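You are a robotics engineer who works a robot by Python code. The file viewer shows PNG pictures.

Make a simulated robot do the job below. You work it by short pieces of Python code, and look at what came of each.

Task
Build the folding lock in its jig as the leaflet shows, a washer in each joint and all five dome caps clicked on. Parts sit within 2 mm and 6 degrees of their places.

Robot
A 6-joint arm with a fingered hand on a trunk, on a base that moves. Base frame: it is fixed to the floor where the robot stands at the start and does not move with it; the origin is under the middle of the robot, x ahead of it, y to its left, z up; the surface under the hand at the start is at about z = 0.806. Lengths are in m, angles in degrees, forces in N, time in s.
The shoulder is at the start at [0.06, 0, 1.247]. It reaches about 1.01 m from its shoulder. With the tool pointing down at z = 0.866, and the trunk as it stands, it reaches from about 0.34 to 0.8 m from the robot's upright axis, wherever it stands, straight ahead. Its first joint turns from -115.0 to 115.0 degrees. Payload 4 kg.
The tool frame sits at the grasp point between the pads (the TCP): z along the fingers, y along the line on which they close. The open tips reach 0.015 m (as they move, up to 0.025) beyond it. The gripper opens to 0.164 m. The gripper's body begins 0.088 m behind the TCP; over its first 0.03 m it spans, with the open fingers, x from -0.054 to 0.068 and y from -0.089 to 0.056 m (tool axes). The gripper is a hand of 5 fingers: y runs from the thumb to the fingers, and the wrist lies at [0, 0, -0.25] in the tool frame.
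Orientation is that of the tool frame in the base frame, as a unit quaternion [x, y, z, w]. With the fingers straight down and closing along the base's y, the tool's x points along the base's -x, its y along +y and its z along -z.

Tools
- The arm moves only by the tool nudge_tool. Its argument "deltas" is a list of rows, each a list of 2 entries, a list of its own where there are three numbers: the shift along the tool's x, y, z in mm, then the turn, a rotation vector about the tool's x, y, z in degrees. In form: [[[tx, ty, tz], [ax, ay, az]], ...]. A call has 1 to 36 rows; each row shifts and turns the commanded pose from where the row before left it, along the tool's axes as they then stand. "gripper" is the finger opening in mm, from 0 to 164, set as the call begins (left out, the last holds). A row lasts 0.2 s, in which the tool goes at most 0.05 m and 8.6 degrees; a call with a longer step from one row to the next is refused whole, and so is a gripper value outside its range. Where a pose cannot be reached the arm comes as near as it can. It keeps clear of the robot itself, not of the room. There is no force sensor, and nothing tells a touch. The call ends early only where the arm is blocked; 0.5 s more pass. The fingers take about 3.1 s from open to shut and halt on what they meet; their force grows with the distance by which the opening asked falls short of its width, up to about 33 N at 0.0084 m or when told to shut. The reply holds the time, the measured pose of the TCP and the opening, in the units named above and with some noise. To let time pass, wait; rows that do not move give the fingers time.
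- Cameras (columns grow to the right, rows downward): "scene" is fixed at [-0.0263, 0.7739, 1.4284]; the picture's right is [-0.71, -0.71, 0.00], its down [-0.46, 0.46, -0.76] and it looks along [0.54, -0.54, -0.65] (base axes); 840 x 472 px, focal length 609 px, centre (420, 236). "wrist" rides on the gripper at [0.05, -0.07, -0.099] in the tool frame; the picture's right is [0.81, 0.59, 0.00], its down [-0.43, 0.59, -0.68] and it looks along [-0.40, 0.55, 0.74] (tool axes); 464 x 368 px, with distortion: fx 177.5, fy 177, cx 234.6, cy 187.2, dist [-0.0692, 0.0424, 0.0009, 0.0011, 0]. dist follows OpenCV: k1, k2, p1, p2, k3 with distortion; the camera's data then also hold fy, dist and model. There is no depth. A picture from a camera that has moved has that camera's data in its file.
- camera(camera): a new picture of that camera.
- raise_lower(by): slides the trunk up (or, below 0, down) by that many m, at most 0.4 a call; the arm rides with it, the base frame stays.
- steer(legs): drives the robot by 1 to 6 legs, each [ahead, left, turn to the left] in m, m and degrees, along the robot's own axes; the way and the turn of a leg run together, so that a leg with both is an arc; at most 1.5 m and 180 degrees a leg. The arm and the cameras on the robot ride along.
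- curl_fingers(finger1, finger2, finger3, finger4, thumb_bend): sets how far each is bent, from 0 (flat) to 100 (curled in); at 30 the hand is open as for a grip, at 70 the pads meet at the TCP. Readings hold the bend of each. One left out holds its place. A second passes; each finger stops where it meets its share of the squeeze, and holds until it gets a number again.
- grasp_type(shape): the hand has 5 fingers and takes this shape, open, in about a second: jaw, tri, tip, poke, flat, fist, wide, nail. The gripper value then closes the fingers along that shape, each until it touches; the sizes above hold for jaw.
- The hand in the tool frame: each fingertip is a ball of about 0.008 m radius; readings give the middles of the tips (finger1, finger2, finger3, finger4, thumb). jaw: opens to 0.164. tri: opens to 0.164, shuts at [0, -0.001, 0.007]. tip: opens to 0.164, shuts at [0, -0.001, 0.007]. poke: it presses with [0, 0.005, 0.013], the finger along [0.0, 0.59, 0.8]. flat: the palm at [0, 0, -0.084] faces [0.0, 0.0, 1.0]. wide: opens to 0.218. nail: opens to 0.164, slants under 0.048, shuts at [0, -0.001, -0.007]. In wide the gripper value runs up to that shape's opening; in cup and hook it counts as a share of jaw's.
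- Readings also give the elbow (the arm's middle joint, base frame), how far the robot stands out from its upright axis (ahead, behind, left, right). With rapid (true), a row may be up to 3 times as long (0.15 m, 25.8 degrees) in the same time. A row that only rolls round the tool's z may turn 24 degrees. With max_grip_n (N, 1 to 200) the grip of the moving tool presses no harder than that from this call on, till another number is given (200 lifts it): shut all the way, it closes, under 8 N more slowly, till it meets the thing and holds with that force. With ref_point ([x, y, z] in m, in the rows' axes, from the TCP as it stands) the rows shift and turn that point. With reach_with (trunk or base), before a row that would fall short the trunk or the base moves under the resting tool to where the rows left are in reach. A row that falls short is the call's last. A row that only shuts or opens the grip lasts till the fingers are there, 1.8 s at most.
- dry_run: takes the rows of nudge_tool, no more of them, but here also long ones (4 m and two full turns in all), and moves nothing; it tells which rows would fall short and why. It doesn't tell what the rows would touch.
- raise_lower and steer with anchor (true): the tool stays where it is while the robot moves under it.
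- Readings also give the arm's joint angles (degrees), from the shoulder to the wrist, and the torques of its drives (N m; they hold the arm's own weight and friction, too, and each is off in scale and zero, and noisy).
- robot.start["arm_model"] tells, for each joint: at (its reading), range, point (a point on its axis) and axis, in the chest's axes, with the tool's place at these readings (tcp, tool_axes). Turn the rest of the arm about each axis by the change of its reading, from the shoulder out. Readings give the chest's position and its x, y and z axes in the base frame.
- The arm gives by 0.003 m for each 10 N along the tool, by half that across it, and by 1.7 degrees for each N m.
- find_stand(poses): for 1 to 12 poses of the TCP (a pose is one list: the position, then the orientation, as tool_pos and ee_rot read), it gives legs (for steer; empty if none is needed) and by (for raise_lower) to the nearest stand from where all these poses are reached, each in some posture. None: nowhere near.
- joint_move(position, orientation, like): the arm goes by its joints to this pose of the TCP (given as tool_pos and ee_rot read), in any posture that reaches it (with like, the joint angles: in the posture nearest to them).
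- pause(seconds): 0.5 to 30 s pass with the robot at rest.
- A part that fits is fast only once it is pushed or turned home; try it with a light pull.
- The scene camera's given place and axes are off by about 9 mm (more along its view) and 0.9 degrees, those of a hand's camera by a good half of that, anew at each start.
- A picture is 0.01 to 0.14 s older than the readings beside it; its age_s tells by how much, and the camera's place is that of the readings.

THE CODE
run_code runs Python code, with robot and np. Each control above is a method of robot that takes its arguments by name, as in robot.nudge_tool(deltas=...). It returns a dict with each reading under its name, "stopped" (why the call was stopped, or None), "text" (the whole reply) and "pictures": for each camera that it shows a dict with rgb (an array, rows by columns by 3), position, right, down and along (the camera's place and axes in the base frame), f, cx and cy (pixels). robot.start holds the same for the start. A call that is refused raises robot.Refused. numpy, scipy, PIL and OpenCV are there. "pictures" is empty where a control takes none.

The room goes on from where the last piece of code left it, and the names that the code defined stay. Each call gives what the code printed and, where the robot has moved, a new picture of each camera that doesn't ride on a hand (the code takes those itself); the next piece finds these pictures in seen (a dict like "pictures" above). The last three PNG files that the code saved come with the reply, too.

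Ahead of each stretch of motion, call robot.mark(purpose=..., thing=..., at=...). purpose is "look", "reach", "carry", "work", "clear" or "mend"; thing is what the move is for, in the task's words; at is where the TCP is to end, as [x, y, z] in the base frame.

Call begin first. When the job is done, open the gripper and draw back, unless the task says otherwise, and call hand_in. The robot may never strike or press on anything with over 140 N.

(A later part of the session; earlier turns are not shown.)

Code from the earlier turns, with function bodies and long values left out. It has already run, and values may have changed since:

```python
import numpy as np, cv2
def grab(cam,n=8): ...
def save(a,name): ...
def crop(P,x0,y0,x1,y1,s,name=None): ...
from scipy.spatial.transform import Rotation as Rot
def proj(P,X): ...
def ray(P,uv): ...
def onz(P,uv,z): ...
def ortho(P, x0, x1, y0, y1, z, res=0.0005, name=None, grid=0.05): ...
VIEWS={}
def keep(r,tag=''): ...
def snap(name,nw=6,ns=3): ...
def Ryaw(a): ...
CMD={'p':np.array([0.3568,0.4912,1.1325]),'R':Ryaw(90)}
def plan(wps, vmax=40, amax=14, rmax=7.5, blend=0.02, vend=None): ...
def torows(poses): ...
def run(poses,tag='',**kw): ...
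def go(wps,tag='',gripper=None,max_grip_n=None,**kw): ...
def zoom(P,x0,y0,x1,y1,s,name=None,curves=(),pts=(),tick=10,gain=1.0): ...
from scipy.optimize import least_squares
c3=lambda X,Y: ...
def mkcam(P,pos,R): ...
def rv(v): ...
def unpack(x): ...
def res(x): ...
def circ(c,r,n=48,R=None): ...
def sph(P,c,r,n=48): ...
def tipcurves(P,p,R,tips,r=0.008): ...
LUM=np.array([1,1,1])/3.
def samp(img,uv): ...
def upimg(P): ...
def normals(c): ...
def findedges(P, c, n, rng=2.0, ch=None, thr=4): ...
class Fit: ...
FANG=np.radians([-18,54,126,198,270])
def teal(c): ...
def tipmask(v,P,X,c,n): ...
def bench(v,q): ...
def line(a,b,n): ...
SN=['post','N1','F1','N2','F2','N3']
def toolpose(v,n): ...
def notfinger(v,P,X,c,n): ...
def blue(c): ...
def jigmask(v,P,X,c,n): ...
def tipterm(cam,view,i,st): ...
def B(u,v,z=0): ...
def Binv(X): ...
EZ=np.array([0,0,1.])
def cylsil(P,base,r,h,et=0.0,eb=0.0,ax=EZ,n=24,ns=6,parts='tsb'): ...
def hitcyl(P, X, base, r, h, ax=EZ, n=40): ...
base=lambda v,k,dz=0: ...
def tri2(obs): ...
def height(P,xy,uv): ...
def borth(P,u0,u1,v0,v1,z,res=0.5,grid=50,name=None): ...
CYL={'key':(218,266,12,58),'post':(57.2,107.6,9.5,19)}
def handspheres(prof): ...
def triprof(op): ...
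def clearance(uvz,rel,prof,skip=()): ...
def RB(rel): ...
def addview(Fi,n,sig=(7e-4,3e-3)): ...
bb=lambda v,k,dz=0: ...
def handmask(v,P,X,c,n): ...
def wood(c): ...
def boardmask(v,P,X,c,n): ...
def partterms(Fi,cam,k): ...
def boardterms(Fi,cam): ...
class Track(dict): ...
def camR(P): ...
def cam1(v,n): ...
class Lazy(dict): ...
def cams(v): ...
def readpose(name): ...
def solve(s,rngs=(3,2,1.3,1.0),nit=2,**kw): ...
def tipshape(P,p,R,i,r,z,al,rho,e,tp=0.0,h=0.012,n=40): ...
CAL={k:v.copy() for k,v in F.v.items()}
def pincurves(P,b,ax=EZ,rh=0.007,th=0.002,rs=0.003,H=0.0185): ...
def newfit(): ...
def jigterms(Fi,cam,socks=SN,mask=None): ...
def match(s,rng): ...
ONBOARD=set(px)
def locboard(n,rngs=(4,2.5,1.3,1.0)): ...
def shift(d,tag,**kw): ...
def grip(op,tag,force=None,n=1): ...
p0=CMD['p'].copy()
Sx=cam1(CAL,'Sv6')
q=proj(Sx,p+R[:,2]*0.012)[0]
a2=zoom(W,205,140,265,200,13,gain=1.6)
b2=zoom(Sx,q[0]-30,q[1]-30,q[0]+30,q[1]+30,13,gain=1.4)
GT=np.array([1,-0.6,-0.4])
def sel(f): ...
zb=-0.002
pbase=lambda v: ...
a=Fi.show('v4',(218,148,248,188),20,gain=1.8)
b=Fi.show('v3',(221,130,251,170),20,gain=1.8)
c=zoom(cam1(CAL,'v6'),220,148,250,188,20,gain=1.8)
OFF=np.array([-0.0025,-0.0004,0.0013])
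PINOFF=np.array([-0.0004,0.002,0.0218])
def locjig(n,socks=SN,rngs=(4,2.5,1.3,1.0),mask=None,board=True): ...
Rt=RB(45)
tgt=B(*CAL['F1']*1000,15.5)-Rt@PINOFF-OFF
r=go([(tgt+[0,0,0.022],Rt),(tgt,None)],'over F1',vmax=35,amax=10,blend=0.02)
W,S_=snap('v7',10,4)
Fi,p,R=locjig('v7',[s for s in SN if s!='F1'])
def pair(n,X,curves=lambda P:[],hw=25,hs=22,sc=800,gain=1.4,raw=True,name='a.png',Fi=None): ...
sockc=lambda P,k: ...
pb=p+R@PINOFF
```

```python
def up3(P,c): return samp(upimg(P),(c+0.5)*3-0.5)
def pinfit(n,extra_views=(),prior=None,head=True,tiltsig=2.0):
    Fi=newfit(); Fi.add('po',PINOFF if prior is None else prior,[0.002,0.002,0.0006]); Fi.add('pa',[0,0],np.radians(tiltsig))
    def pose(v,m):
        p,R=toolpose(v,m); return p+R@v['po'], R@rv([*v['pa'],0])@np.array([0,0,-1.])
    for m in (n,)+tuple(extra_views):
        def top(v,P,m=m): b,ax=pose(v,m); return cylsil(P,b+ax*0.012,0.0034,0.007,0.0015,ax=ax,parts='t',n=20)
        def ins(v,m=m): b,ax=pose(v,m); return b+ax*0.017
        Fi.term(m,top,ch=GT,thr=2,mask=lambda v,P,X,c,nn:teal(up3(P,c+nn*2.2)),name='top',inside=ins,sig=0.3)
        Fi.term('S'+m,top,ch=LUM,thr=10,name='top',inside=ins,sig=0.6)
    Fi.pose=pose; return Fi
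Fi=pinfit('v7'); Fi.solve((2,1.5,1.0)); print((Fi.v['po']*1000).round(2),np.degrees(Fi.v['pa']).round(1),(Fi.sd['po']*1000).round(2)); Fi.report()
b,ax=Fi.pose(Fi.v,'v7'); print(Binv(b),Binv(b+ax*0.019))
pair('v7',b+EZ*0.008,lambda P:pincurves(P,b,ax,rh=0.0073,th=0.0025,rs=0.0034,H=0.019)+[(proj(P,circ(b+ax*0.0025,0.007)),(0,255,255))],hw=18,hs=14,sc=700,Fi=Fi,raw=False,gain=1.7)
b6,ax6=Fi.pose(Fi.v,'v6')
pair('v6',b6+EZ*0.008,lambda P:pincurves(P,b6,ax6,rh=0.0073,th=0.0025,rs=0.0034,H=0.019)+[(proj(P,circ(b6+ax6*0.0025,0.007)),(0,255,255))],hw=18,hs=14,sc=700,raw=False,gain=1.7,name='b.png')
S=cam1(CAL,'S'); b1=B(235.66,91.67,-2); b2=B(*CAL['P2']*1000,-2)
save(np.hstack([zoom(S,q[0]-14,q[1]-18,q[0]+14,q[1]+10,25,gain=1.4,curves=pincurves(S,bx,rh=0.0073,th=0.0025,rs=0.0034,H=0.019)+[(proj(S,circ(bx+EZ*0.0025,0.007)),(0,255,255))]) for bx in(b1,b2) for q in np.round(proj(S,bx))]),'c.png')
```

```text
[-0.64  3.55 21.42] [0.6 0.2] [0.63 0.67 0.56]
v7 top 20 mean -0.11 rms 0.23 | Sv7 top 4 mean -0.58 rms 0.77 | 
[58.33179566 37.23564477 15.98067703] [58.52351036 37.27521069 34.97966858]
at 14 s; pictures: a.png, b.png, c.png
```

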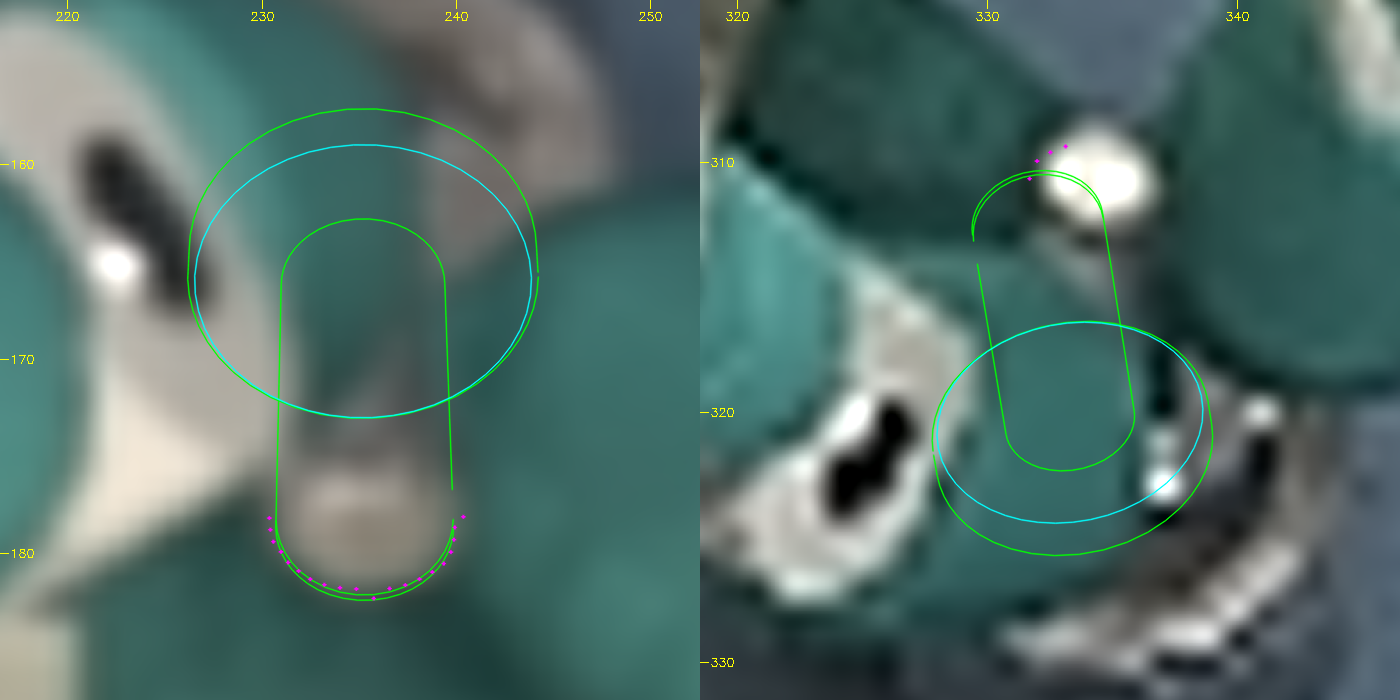

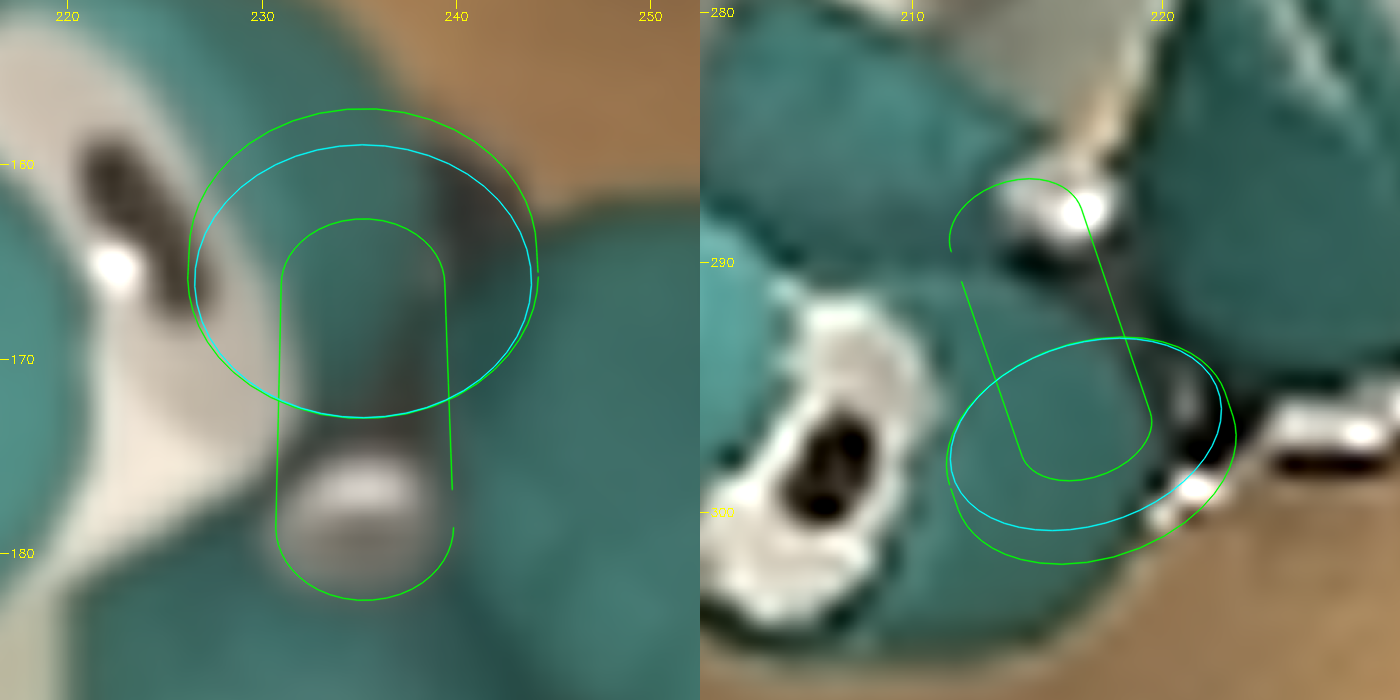

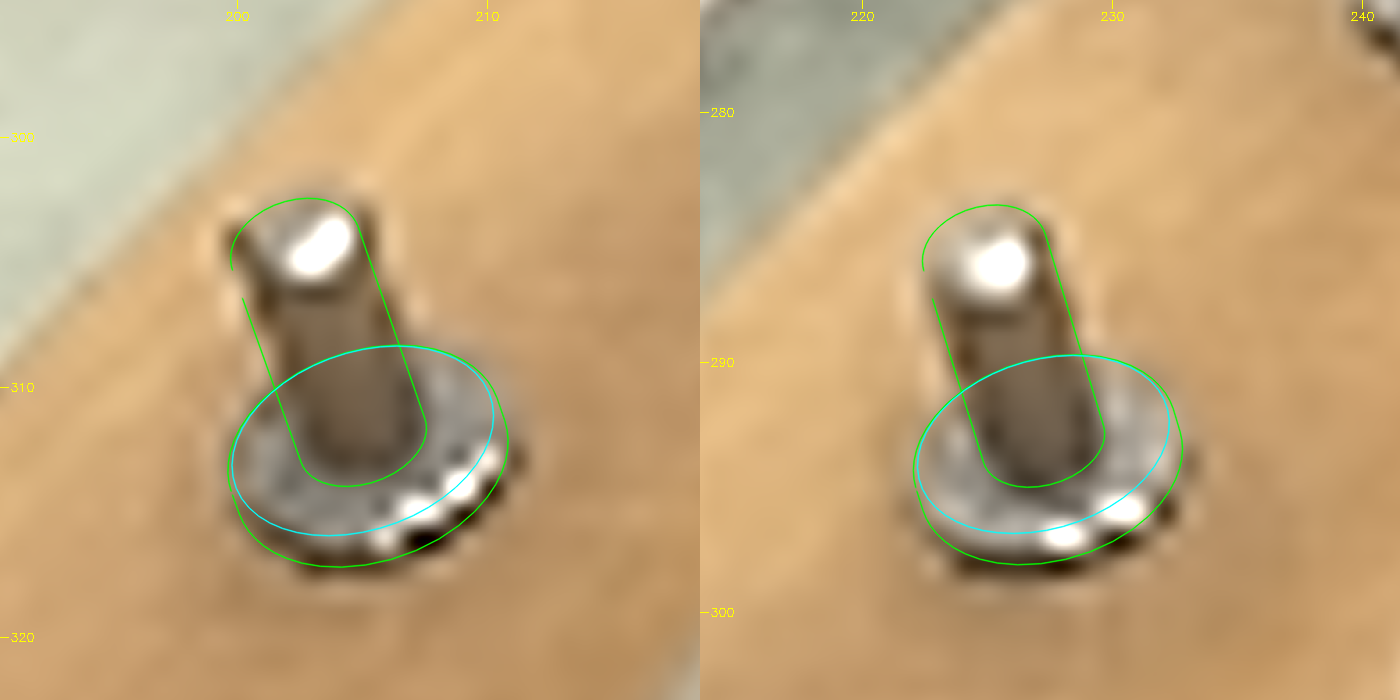

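```python
print('eff heights',height(S,b1[:2],(202.7,304.2)),height(S,b2[:2],(225.1,285.6)),height(cam1(CAL,'v4'),b1[:2],(232.6,175.2)),b1[2])
for n,uw,us in(('v7',(235.2,178.0),(334.4,310.6)),('v6',(234.5,178.3),(215.9,287.3))):
    X,e=tri2([(cam1(CAL,n),uw),(cam1(CAL,'S'+n),us)]); p,R=toolpose(CAL,n); print(n,Binv(X).round(2),(R.T@(X-p)*1000).round(2),e)
X,e=tri2([(cam1(CAL,'v4'),(232.6,175.2)),(S,(202.7,304.2))]); p,R=toolpose(CAL,'v4'); print('standing',Binv(X).round(2),(R.T@(X-p)*1000).round(2),e)
# check of the tool pose in the scene picture by the spare finger and thumb
for n in('v6','v7'):
    Fi=newfit(); Fi.add('a',[0.094,0.006,-0.2],[0.004,0.004,0.3]); Fi.add('dS',[0,0,0],0.002); Fi.add('t4',[0.009,0.009,0.9],[0.003,0.003,0.3]); Fi.add('t1',[0.011,0.009,0.9],[0.003,0.003,0.3])
    for i,st in((0,'a'),(4,'t4'),(1,'t1')):
        for cam in(n,'S'+n):
            def fn(v,P,i=i,st=st,cam=cam,n=n):
                p,R=toolpose(v,n); return tipshape(P,p+(v['dS'] if cam[0]=='S' else 0),R,i,*v[st],*v['thumbshape' if i==4 else 'tipshape'],h=0.008)
            if not(i==0 and cam==n): Fi.term(cam,fn,ch=[-1,0.3,0],mask=lambda v,P,X,c,nn:teal(up3(P,c-nn*2.5))&~teal(up3(P,c+nn*2.5)),name='tip%d'%i,sig=0.5,thr=4)
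    Fi.solve((3,2,1.2)); print(n,{k:(Fi.v[k]*1000).round(2) for k in Fi.pri},(Fi.sd['dS']*1000).round(2)); Fi.report()
p,R=toolpose(CAL,'v7'); pair('v7',p+R[:,2]*0.01,hw=35,hs=25,sc=700,Fi=Fi,raw=False)
```

```text
eff heights (np.float64(0.8222011005502752), np.float64(0.44248409930930876)) (np.float64(0.8219959979989995), np.float64(0.2113772238458627)) (np.float64(0.8222011005502752), np.float64(0.21161146295884548)) 0.8039709011985908
v7 [54.57 36.52 38.46] [ 1.53  0.41 -1.06] [np.float64(0.39), np.float64(0.21)]
v6 [204.85  85.64  58.18] [0.45 1.24 0.78] [np.float64(0.17), np.float64(0.1)]
standing [234.41  91.96  17.55] [ 0.47 -1.2   1.94] [np.float64(0.21), np.float64(0.11)]
v6 {'a': array([  91.94,    8.57, -251.68]), 'dS': array([-0.81, -0.65, -0.14]), 't4': array([  8.13,   7.98, 890.96]), 't1': array([ 12.81,   9.12, 860.16])} [1.35 0.58 1.37]
Sv6 tip0 54 mean -0.02 rms 0.15 | v6 tip4 23 mean -0.28 rms 0.63 | Sv6 tip4 34 mean 0.05 rms 0.52 | v6 tip1 27 mean 0.00 rms 0.20 | Sv6 tip1 29 mean -0.26 rms 0.54 | 
v7 {'a': array([  93.83,    7.98, -256.5 ]), 'dS': array([ 0.08, -1.13,  0.66]), 't4': array([  9.9 ,   8.64, 636.1 ]), 't1': array([ 13.58,  10.67, 719.38])} [1.11 0.76 1.48]
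Sv7 tip0 54 mean -0.01 rms 0.11 | v7 tip4 24 mean 0.06 rms 0.33 | Sv7 tip4 39 mean -0.09 rms 0.33 | v7 tip1 32 mean 0.01 rms 0.23 | Sv7 tip1 32 mean -0.06 rms 0.47 |
at 14 s; pictures: a.png
```

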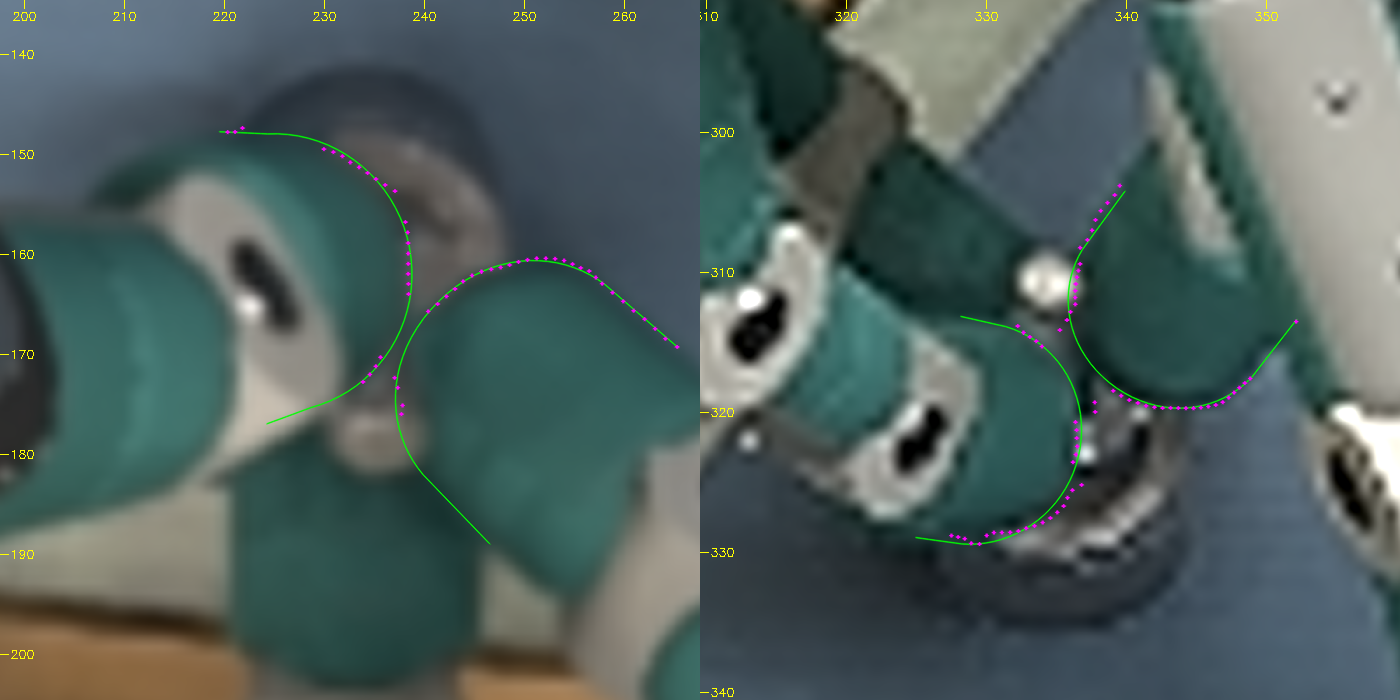

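```python
def bvec(du,dv,dz=0): return B(du,dv,dz)-B(0,0,0)
r=shift(bvec(1.8,-0.9,-3.5),'align F1',vmax=4,amax=3); print(r['fingertips'],r['bend'])
W,S_=snap('v8',12,6); Fi,p,R=locjig('v8',[s for s in SN if s!='F1'])
PINOFF=np.array([0.0008,0.0012,0.0183]); pb=p+R@PINOFF; print(Binv(pb),CAL['F1']*1000)
pc=lambda P,b,ax=EZ:pincurves(P,b,ax,rh=0.0073,th=0.0025,rs=0.0034,H=0.019)+[(proj(P,circ(b+ax*0.0025,0.007)),(0,255,255))]
pair('v8',pb+EZ*0.005,lambda P:pc(P,pb)+sockc(P,'F1'),hw=22,hs=16,sc=700,gain=1.8)
```

```text
align F1 rows 2 t 15.1 stopped None cmd [0.4297 0.4722 0.8385] err mm [-3.7 -0.5  1.6] deg [ 0.19  0.31 -0.14] open 0.0021 trunk 0.215
[[0.0892, -0.0296, 0.0049], [0.0073, 0.0075, 0.007], [-0.0046, 0.0067, 0.0075], [-0.0898, -0.0288, 0.0052], [-0.0003, -0.0079, 0.007]] [27.0, 69.0, 70.0, 26.0, 69.0]
v8 tool [56.61 33.65 33.96] -cmd [-3.19 -0.78  1.46] rot [ 0.06  0.09 -0.21] vs reading [ 0.4 -0.1  0.4 -1.8 -2.4 -0.7] sd [0.05 0.06 0.05 0.6  0.52 0.47]
[56.88389412 35.09271016 15.66121814] [57.28857954 35.82897926]
at 15 s; pictures: scene, a.png
```

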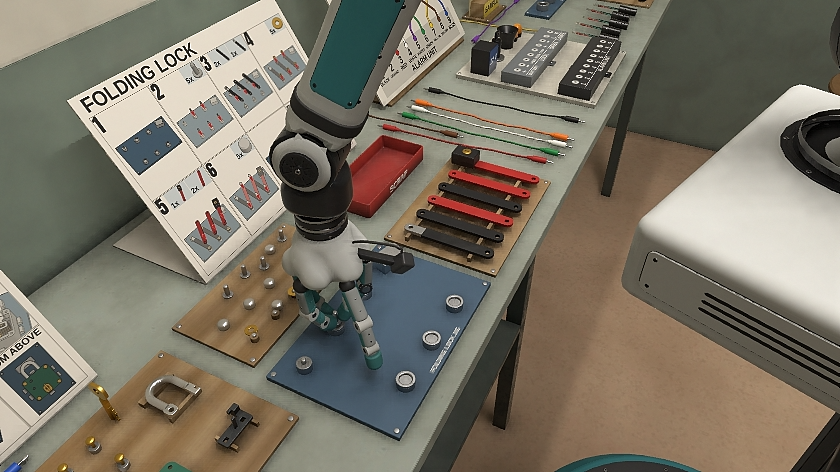

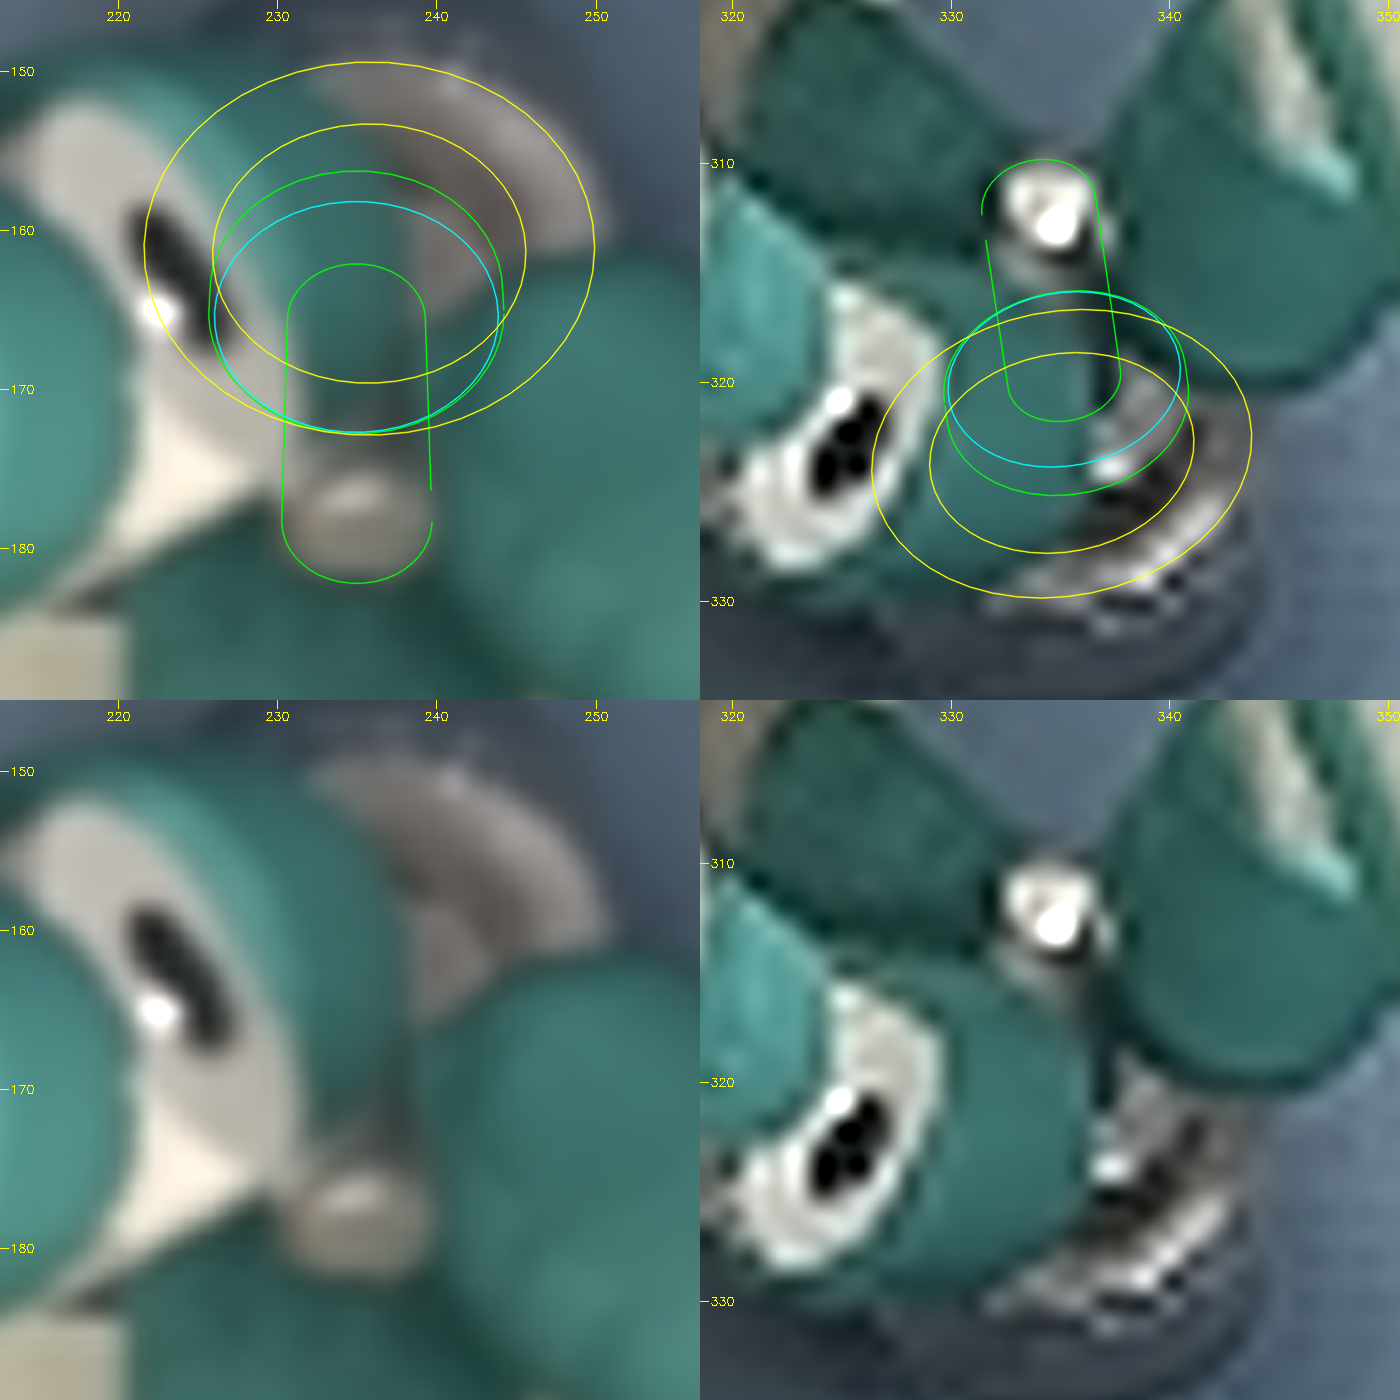

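```python
p0=CMD['p'].copy()
r=run([(p0+bvec(0.6,0.8,-1.5),CMD['R']),(p0+bvec(0.6,0.8,-3.5),CMD['R']),(p0+bvec(0.6,0.8,-5.5),CMD['R'])],'seat P1'); print(r['fingertips'],r['bend'])
W,S_=snap('v9',12,6); Fi,p,R=locjig('v9',[s for s in SN if s!='F1'])
pb=p+R@PINOFF; print(Binv(pb),CAL['F1']*1000)
pair('v9',pb+EZ*0.005,lambda P:pc(P,pb)+sockc(P,'F1'),hw=22,hs=16,sc=600,gain=1.8)
```

```text
seat P1 rows 3 t 15.9 stopped None cmd [0.43   0.4732 0.833 ] err mm [-1.6 -1.4  3. ] deg [ 0.19  0.31 -0.14] open 0.0014 trunk 0.215
[[0.0892, -0.0296, 0.0049], [0.0078, 0.0073, 0.0065], [-0.005, 0.0069, 0.0067], [-0.0898, -0.0288, 0.0052], [0.0002, -0.0094, 0.0066]] [27.0, 69.0, 70.0, 26.0, 70.0]
v9 tool [58.   34.44 30.1 ] -cmd [-2.44 -0.55  3.1 ] rot [ 0.08  0.07 -0.2 ] vs reading [-0.4  0.4  0.4 -1.8 -3.  -0.1] sd [0.06 0.06 0.06 0.59 0.53 0.46]
[58.27529554 35.88636489 11.80125478] [57.28857954 35.82897926]
at 16 s; pictures: scene, a.png
```

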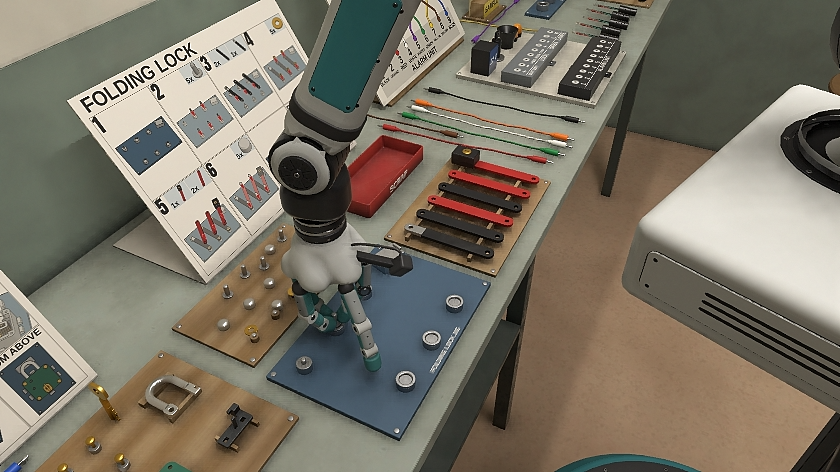

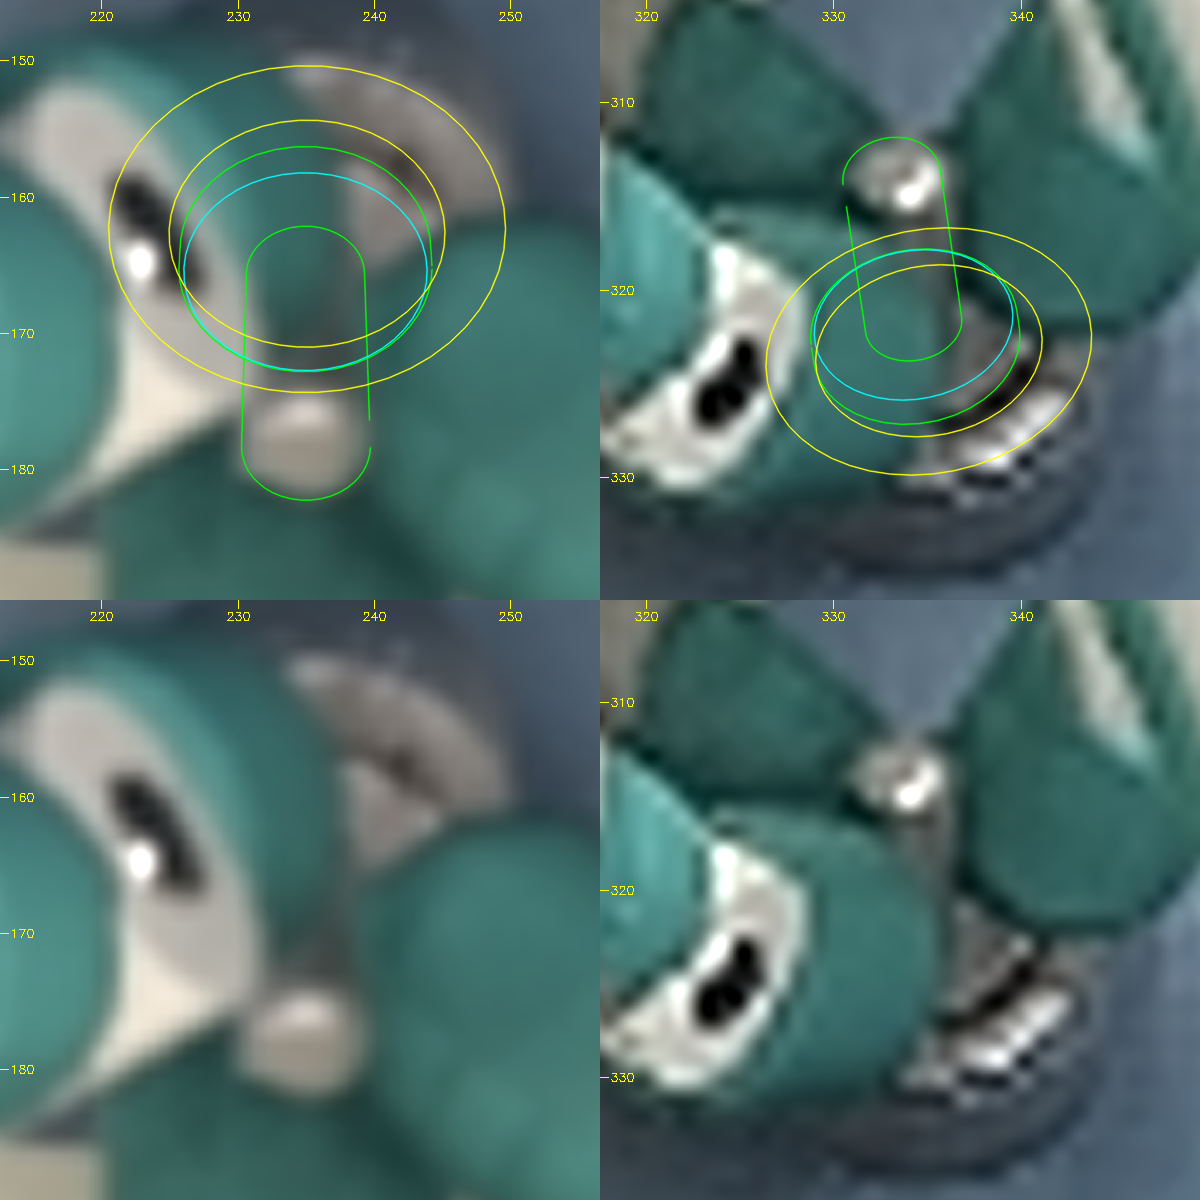

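```python
def handspheres(prof,sag=False):
    o=[]
    outs=[[(118.5,-10.5,10.2),(104,-22,10),(80,-48,11),(45,-88,13)]]
    if sag: outs+=[[(111,-3,10.2),(100,-16,10),(77,-45,11)]]
    if sag==2: outs+=[[(103,3,10.2),(95,-11,10)],[(93.5,7.5,10.2),(89,-8,10),(72,-40,11)]]
    for i in range(5):
        for ch in (outs if i in(0,3) else [prof]):
          for a,b in zip(ch[:-1],ch[1:]):
            for t in np.linspace(0,1,8):
                r,z,q=np.array(a)*(1-t)+np.array(b)*t; o.append([r*np.cos(FANG[i]),r*np.sin(FANG[i]),z,q,i])
    return np.array(o+[[0,0,-120,58,5],[55,-76,-110,22,6]])
_hs=handspheres
def clear2(uvz,rel,prof,skip=(),sag=1):
    global handspheres
    handspheres=lambda p:_hs(p,sag)
    return clearance(uvz,rel,prof,skip)
def moved(k,to=None):
    ONBOARD.discard(k); CYL.pop(k,None); CYL.pop(k+'h',None)
    if to: CYL['pin'+to]=(*(CAL[to]*1000),3.5,29)
moved('P1','F1')
for k,sk in (('P2',()),('P3',('P2','P2h')),('P4',('P2','P2h','P3','P3h')),('P5',('P2','P2h','P3','P3h','P4','P4h'))):
    print(k,[(rel,clear2([*CAL[k]*1000,20],rel,triprof(15),(k,k+'h')+sk)[0]) for rel in range(-30,50,10)])
robot.mark(purpose='clear',thing='first pin',at=list(B(57,36,60)))
r=grip(15,'release P1',200); print(r['fingertips'],r['bend'])
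robot.mark(purpose='reach',thing='second pin',at=list(B(*CAL['P2']*1000,20)))
Rt=RB(35); OFF=np.array([-0.0025,-0.0005,0.0012])
GOFF=np.array([0.0004,0.0008,0])
tgt=B(*CAL['P2']*1000,42)-Rt@GOFF-OFF; p0=CMD['p'].copy()
r=go([(p0+[0,0,0.036],None),(tgt+[0,0,0.018],Rt),(tgt,None)],'over P2',vmax=35,amax=10,blend=0.014); print(r['fingertips'],r['bend'])
W,S_=snap('v10',8,4); Fi,p,R=locboard('v10')
Sx=cam1(CAL,'Sv10'); b=B(*CAL['F1']*1000,9.5); q=np.round(proj(Sx,b)[0]); W=cam1(CAL,'v10'); bp=B(*CAL['P2']*1000,-2)
save(np.hstack([zoom(Sx,q[0]-15,q[1]-19,q[0]+15,q[1]+11,20,gain=1.2,curves=pc(Sx,b)),zoom(Sx,q[0]-15,q[1]-19,q[0]+15,q[1]+11,20,gain=1.2),zoom(W,215,130,255,170,15,gain=1.6,curves=pc(W,bp))]),'a.png')
```

```text
P2 [(-30, (4.1, 'W4', 3)), (-20, (6.3, 'C2', 4)), (-10, (5.0, 'C2', 4)), (0, (4.8, 'C2', 4)), (10, (5.8, 'C2', 4)), (20, (4.8, 'C4', 3)), (30, (9.9, 'C4', 3)), (40, (4.0, 'pegtip0', 0))]
P3 [(-30, (5.6, 'W5', 3)), (-20, (9.4, 'C3', 4)), (-10, (7.7, 'C3', 4)), (0, (6.3, 'C1', 0)), (10, (6.0, 'C1', 0)), (20, (6.3, 'P4', 4)), (30, (2.3, 'P4', 4)), (40, (-1.9, 'P4', 4))]
P4 [(-30, (-0.8, 'C4', 2)), (-20, (-0.1, 'C4', 2)), (-10, (1.4, 'C4', 2)), (0, (3.8, 'C4', 2)), (10, (6.6, 'C4', 2)), (20, (6.8, 'pegtip1', 0)), (30, (1.1, 'pegtip1', 0)), (40, (7.9, 'Wb', 4))]
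P5 [(-30, (9.2, 'C4', 4)), (-20, (10.8, 'scrap', 3)), (-10, (2.4, 'scrap', 3)), (0, (-3.5, 'scrap', 3)), (10, (-6.8, 'scrap', 3)), (20, (1.4, 'scrap', 3)), (30, (0.9, 'C4', 1)), (40, (-1.1, 'C4', 1))]
release P1 rows 1 t 17.4 stopped None cmd [0.43   0.4732 0.833 ] err mm [-1.9 -1.7  1.3] deg [ 0.19  0.31 -0.14] open 0.0169 trunk 0.215
[[0.1119, -0.0357, -0.0094], [0.0097, 0.015, 0.0072], [-0.0097, 0.0131, 0.0056], [-0.1104, -0.0357, -0.0084], [0.0, -0.0161, 0.0067]] [0.0, 65.0, 66.0, 0.0, 66.0]
over P2 rows 9 t 19.7 stopped None cmd [0.5905 0.541  0.8468] err mm [-1.3 -1.   0.3] deg [-0.07  0.15 -0.05] open 0.0156 trunk 0.215
[[0.1134, -0.0377, -0.0108], [0.0086, 0.0128, 0.0069], [-0.0081, 0.0127, 0.0063], [-0.1112, -0.0357, -0.0088], [0.0, -0.0161, 0.0067]] [0.0, 66.0, 67.0, 0.0, 66.0]
v10 tool [231.69  48.37  42.64] -cmd [-2.3  -1.02  1.84] rot [ 0.14 -0.13 -0.1 ] vs reading [-0.6 -0.   1.3  2.8 -3.7 -1.5] sd [0.04 0.05 0.07 0.65 0.84 0.31]
at 20 s; pictures: scene, a.png
```

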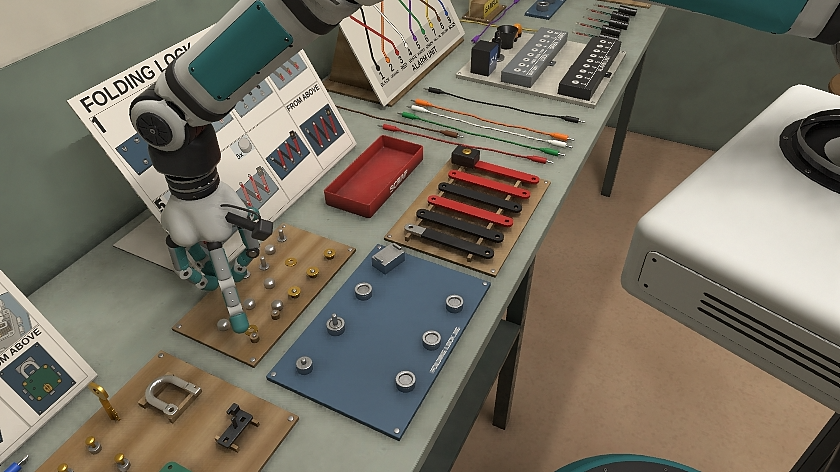

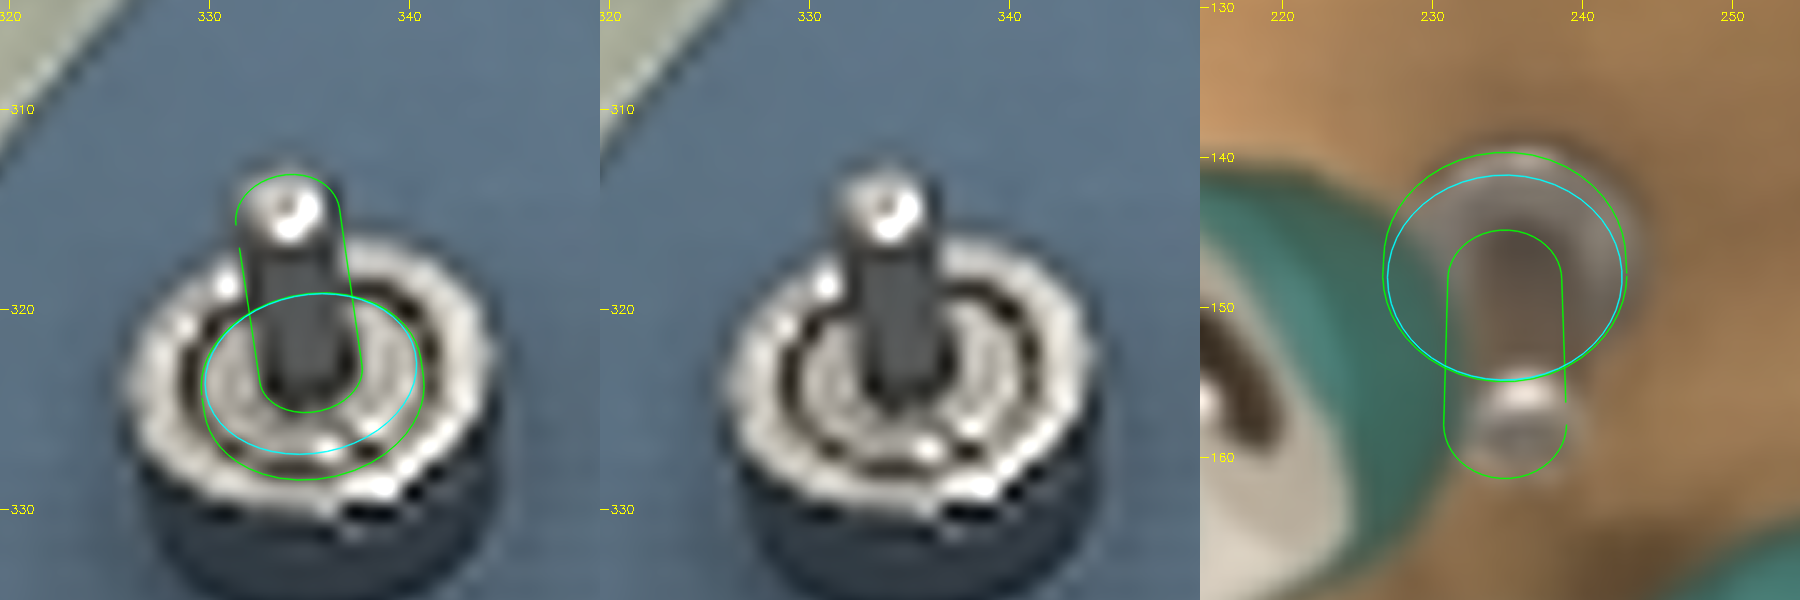

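```python
NV=[10]
def look(kind='jig',nw=10,ns=4,**kw):
    NV[0]+=1; n='v%d'%NV[0]; snap(n,nw,ns)
    Fi,p,R=(locjig(n,**kw) if kind=='jig' else locboard(n,**kw)); return n,Fi,p,R
def fitstandpin(n,k):
    Fi=newfit(); Fi.add(k,CAL[k],0.002); pbase=lambda v:bench(v,[*v[k],-0.002])[0]
    Fi.term(n,lambda v,P:cylsil(P,pbase(v),0.00728,0.0025,0.0005,0.0005,ns=1),ch=[-.6,0,1],thr=1.5,mask=lambda v,P,X,c,nn:~hitcyl(P,X,pbase(v),0.0045,0.022)&handmask(v,P,X,c,nn),name='head')
    Fi.term(n,lambda v,P:cylsil(P,pbase(v)+EZ*0.009,0.0035,0.0097,0.0015,parts='ts',n=16,ns=8),ch=[-.6,0,1],thr=1.0,mask=handmask,name='shaft',sig=0.5)
    Fi.solve((2,1.5,1.0)); print(k,(CAL[k]*1000).round(2),'->',(Fi.v[k]*1000).round(2)); Fi.report(); return Fi,pbase(Fi.v)
Fi,bp=fitstandpin('v10','P2')
Fi.show('v10',(215,130,255,170),12,'b.png',gain=1.6)
print(np.linalg.norm(Fi.v['P2']-CAL['P2']))
def pickpin(k,n,bp,sock,rel2):
    p,R=toolpose(CAL,n); tgt=bp+EZ*0.0225-R@GOFF; d=tgt-p; print('d',(d*1000).round(2))
    go([(CMD['p']+[d[0],d[1],-0.005],None),(CMD['p']+d,None)],'down '+k,vmax=12,amax=5)
    n2,Fi,p,R=look('board',6,1); print('pin in tool',(R.T@(bp-p)*1000).round(2))
    r=grip(0,'grip '+k,8); print(r['fingertips'],r['bend'])
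    n3,Fi,p,R=look('board',6,1)
    robot.mark(purpose='carry',thing='pin to its socket in the jig',at=list(B(*CAL[sock]*1000,29)))
    Rt=RB(rel2); tgt=B(*CAL[sock]*1000,16)-Rt@PINOFF-OFFJ; p0=CMD['p'].copy()
    r=go([(p0+[0,0,0.042],None),(tgt+[0,0,0.028],Rt),(tgt,None)],'over '+sock,vmax=35,amax=8,blend=0.016); print(r['fingertips'],r['bend'])
    moved(k,sock)
    n4,Fi,p,R=look('jig',12,6,socks=[s for s in SN if s!=sock])
    pb=p+R@PINOFF; print(Binv(pb).round(2),(CAL[sock]*1000).round(2))
    pair(n4,pb+EZ*0.005,lambda P:pc(P,pb)+sockc(P,sock),hw=22,hs=16,sc=600,gain=1.8)
    save(np.hstack([zoom(cam1(CAL,m),215,145,255,190,11,gain=1.8) for m in(n2,n3,n4)]),'c.png')
    return n4,p,R
OFFJ=np.array([-0.0028,-0.0004,0.0014])
if np.linalg.norm(Fi.v['P2']-CAL['P2'])<0.002: n,p,R=pickpin('P2','v10',bp,'F2',42)
```

```text
P2 [232.09  49.71] -> [231.94  50.64]
v10 head 29 mean -0.04 rms 0.19 | v10 shaft 12 mean -0.47 rms 0.64 | 
0.000940687786587766
d [ -0.63   1.36 -22.14]
down P2 rows 4 t 20.8 stopped None cmd [0.5899 0.5424 0.8246] err mm [-1.7 -1.4  0.3] deg [-0.18  0.18 -0.05] open 0.0156 trunk 0.215
v11 tool [231.68  49.98  20.04] -cmd [-2.18 -0.86  1.38] rot [ 0.12 -0.16 -0.08] vs reading [-0.7 -0.3  0.8  3.6 -5.1  0.2] sd [0.03 0.03 0.06 0.6  0.73 0.26]
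pin in tool [ 0.42  0.52 22.04]
grip P2 rows 1 t 21.9 stopped None cmd [0.5899 0.5424 0.8246] err mm [-1.9 -1.7  0.6] deg [-0.07  0.15 -0.05] open 0.0012 trunk 0.215
[[0.1134, -0.0377, -0.0108], [0.0055, 0.0085, 0.0069], [-0.0054, 0.0068, 0.0089], [-0.1112, -0.0357, -0.0088], [0.0, -0.0112, 0.0066]] [0.0, 68.0, 68.0, 0.0, 69.0]
v12 tool [231.45  49.81  20.37] -cmd [-2.35 -1.09  1.72] rot [ 0.13 -0.22 -0.08] vs reading [-0.6 -0.3  0.9  2.6 -5.3  0.2] sd [0.03 0.03 0.06 0.6  0.72 0.26]
over F2 rows 11 t 24.6 stopped None cmd [0.4517 0.4043 0.8389] err mm [-2.2  1.1  1.7] deg [-0.11  0.03 -0.2 ] open 0.0002 trunk 0.215
[[0.0907, -0.0282, 0.004], [0.0069, 0.0078, 0.0083], [-0.0051, 0.006, 0.0066], [-0.0988, -0.0325, 0.0016], [-0.0001, -0.0085, 0.0069]] [25.0, 68.0, 70.0, 17.0, 70.0]
v13 tool [ 56.42 -36.69  34.56] -cmd [-3.45  0.2   1.66] rot [-0.27 -0.09 -0.25] vs reading [-0.5 -0.8  0.8 -2.4 -2.   0.1] sd [0.1  0.09 0.06 0.71 0.7  1.14]
[ 56.78 -35.38  16.25] [ 57.21 -36.06]
at 25 s; pictures: scene, b.png, a.png, c.png
```

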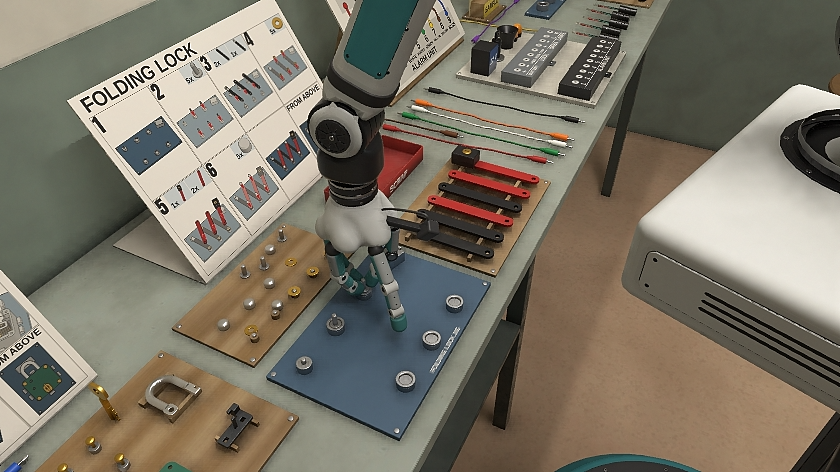

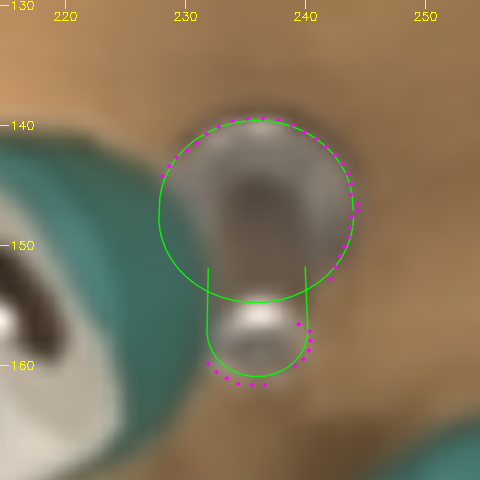

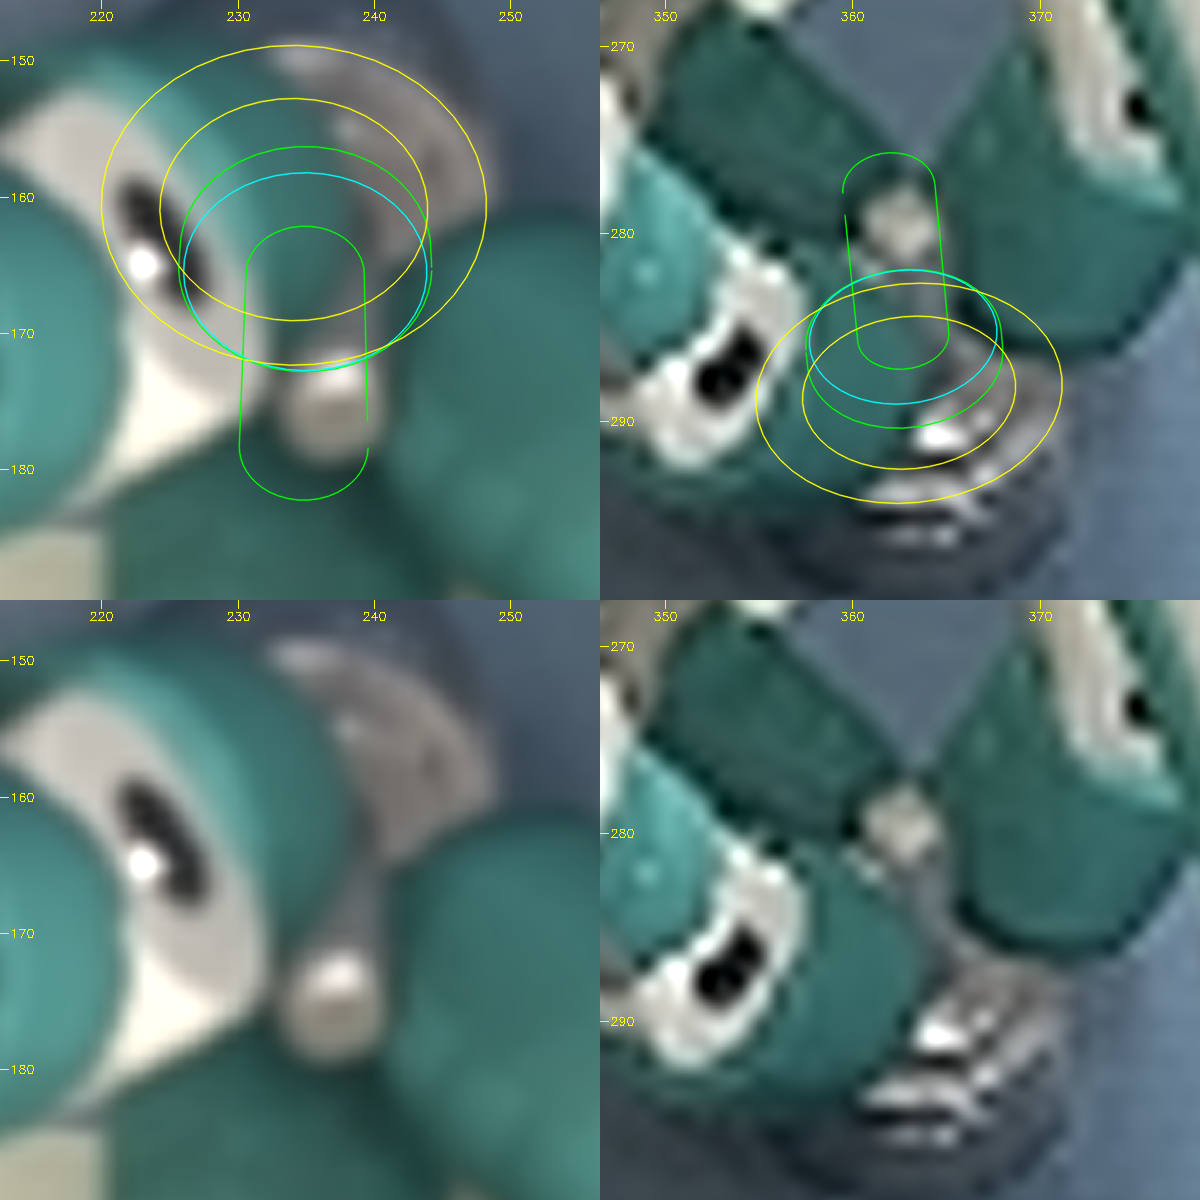

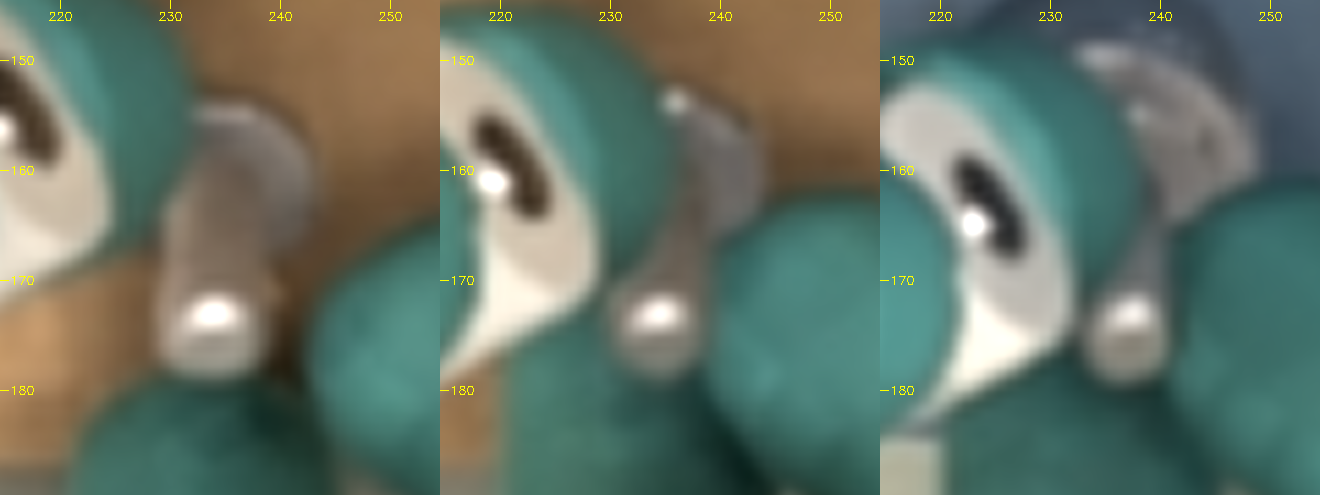

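```python
def pintop(n,uw,us,sock,zt=None,show=True):
    W=cam1(CAL,n); Sx=cam1(CAL,'S'+n); p,R=toolpose(CAL,n)
    f=lambda X:np.r_[(proj(W,X)[0]-uw)/0.3,(proj(Sx,X)[0]-us)/0.45,[] if zt is None else ((R.T@(X-p))[2]-zt)/0.001]
    so=least_squares(lambda x:f(p+x/1000),np.zeros(3)); X=p+so.x/1000; b=X-EZ*0.0182
    print('top in tool',(R.T@(X-p)*1000).round(2),'base',Binv(b).round(2),'socket',(CAL[sock]*1000).round(2),'res',so.fun.round(1))
    if show: pair(n,b+EZ*0.008,lambda P:pc(P,b)+sockc(P,sock),hw=20,hs=14,sc=600,gain=1.8,raw=False)
    return b
b=pintop(n,(236.6,175.6),(362.6,279.4),'F2',0.003)
```

```text
top in tool [2.38 1.08 2.23] base [ 55.64 -34.2   14.11] socket [ 57.21 -36.06] res [-0.1 -0.3 -0.7 -0.  -0.8]
at 25 s; pictures: a.png
```

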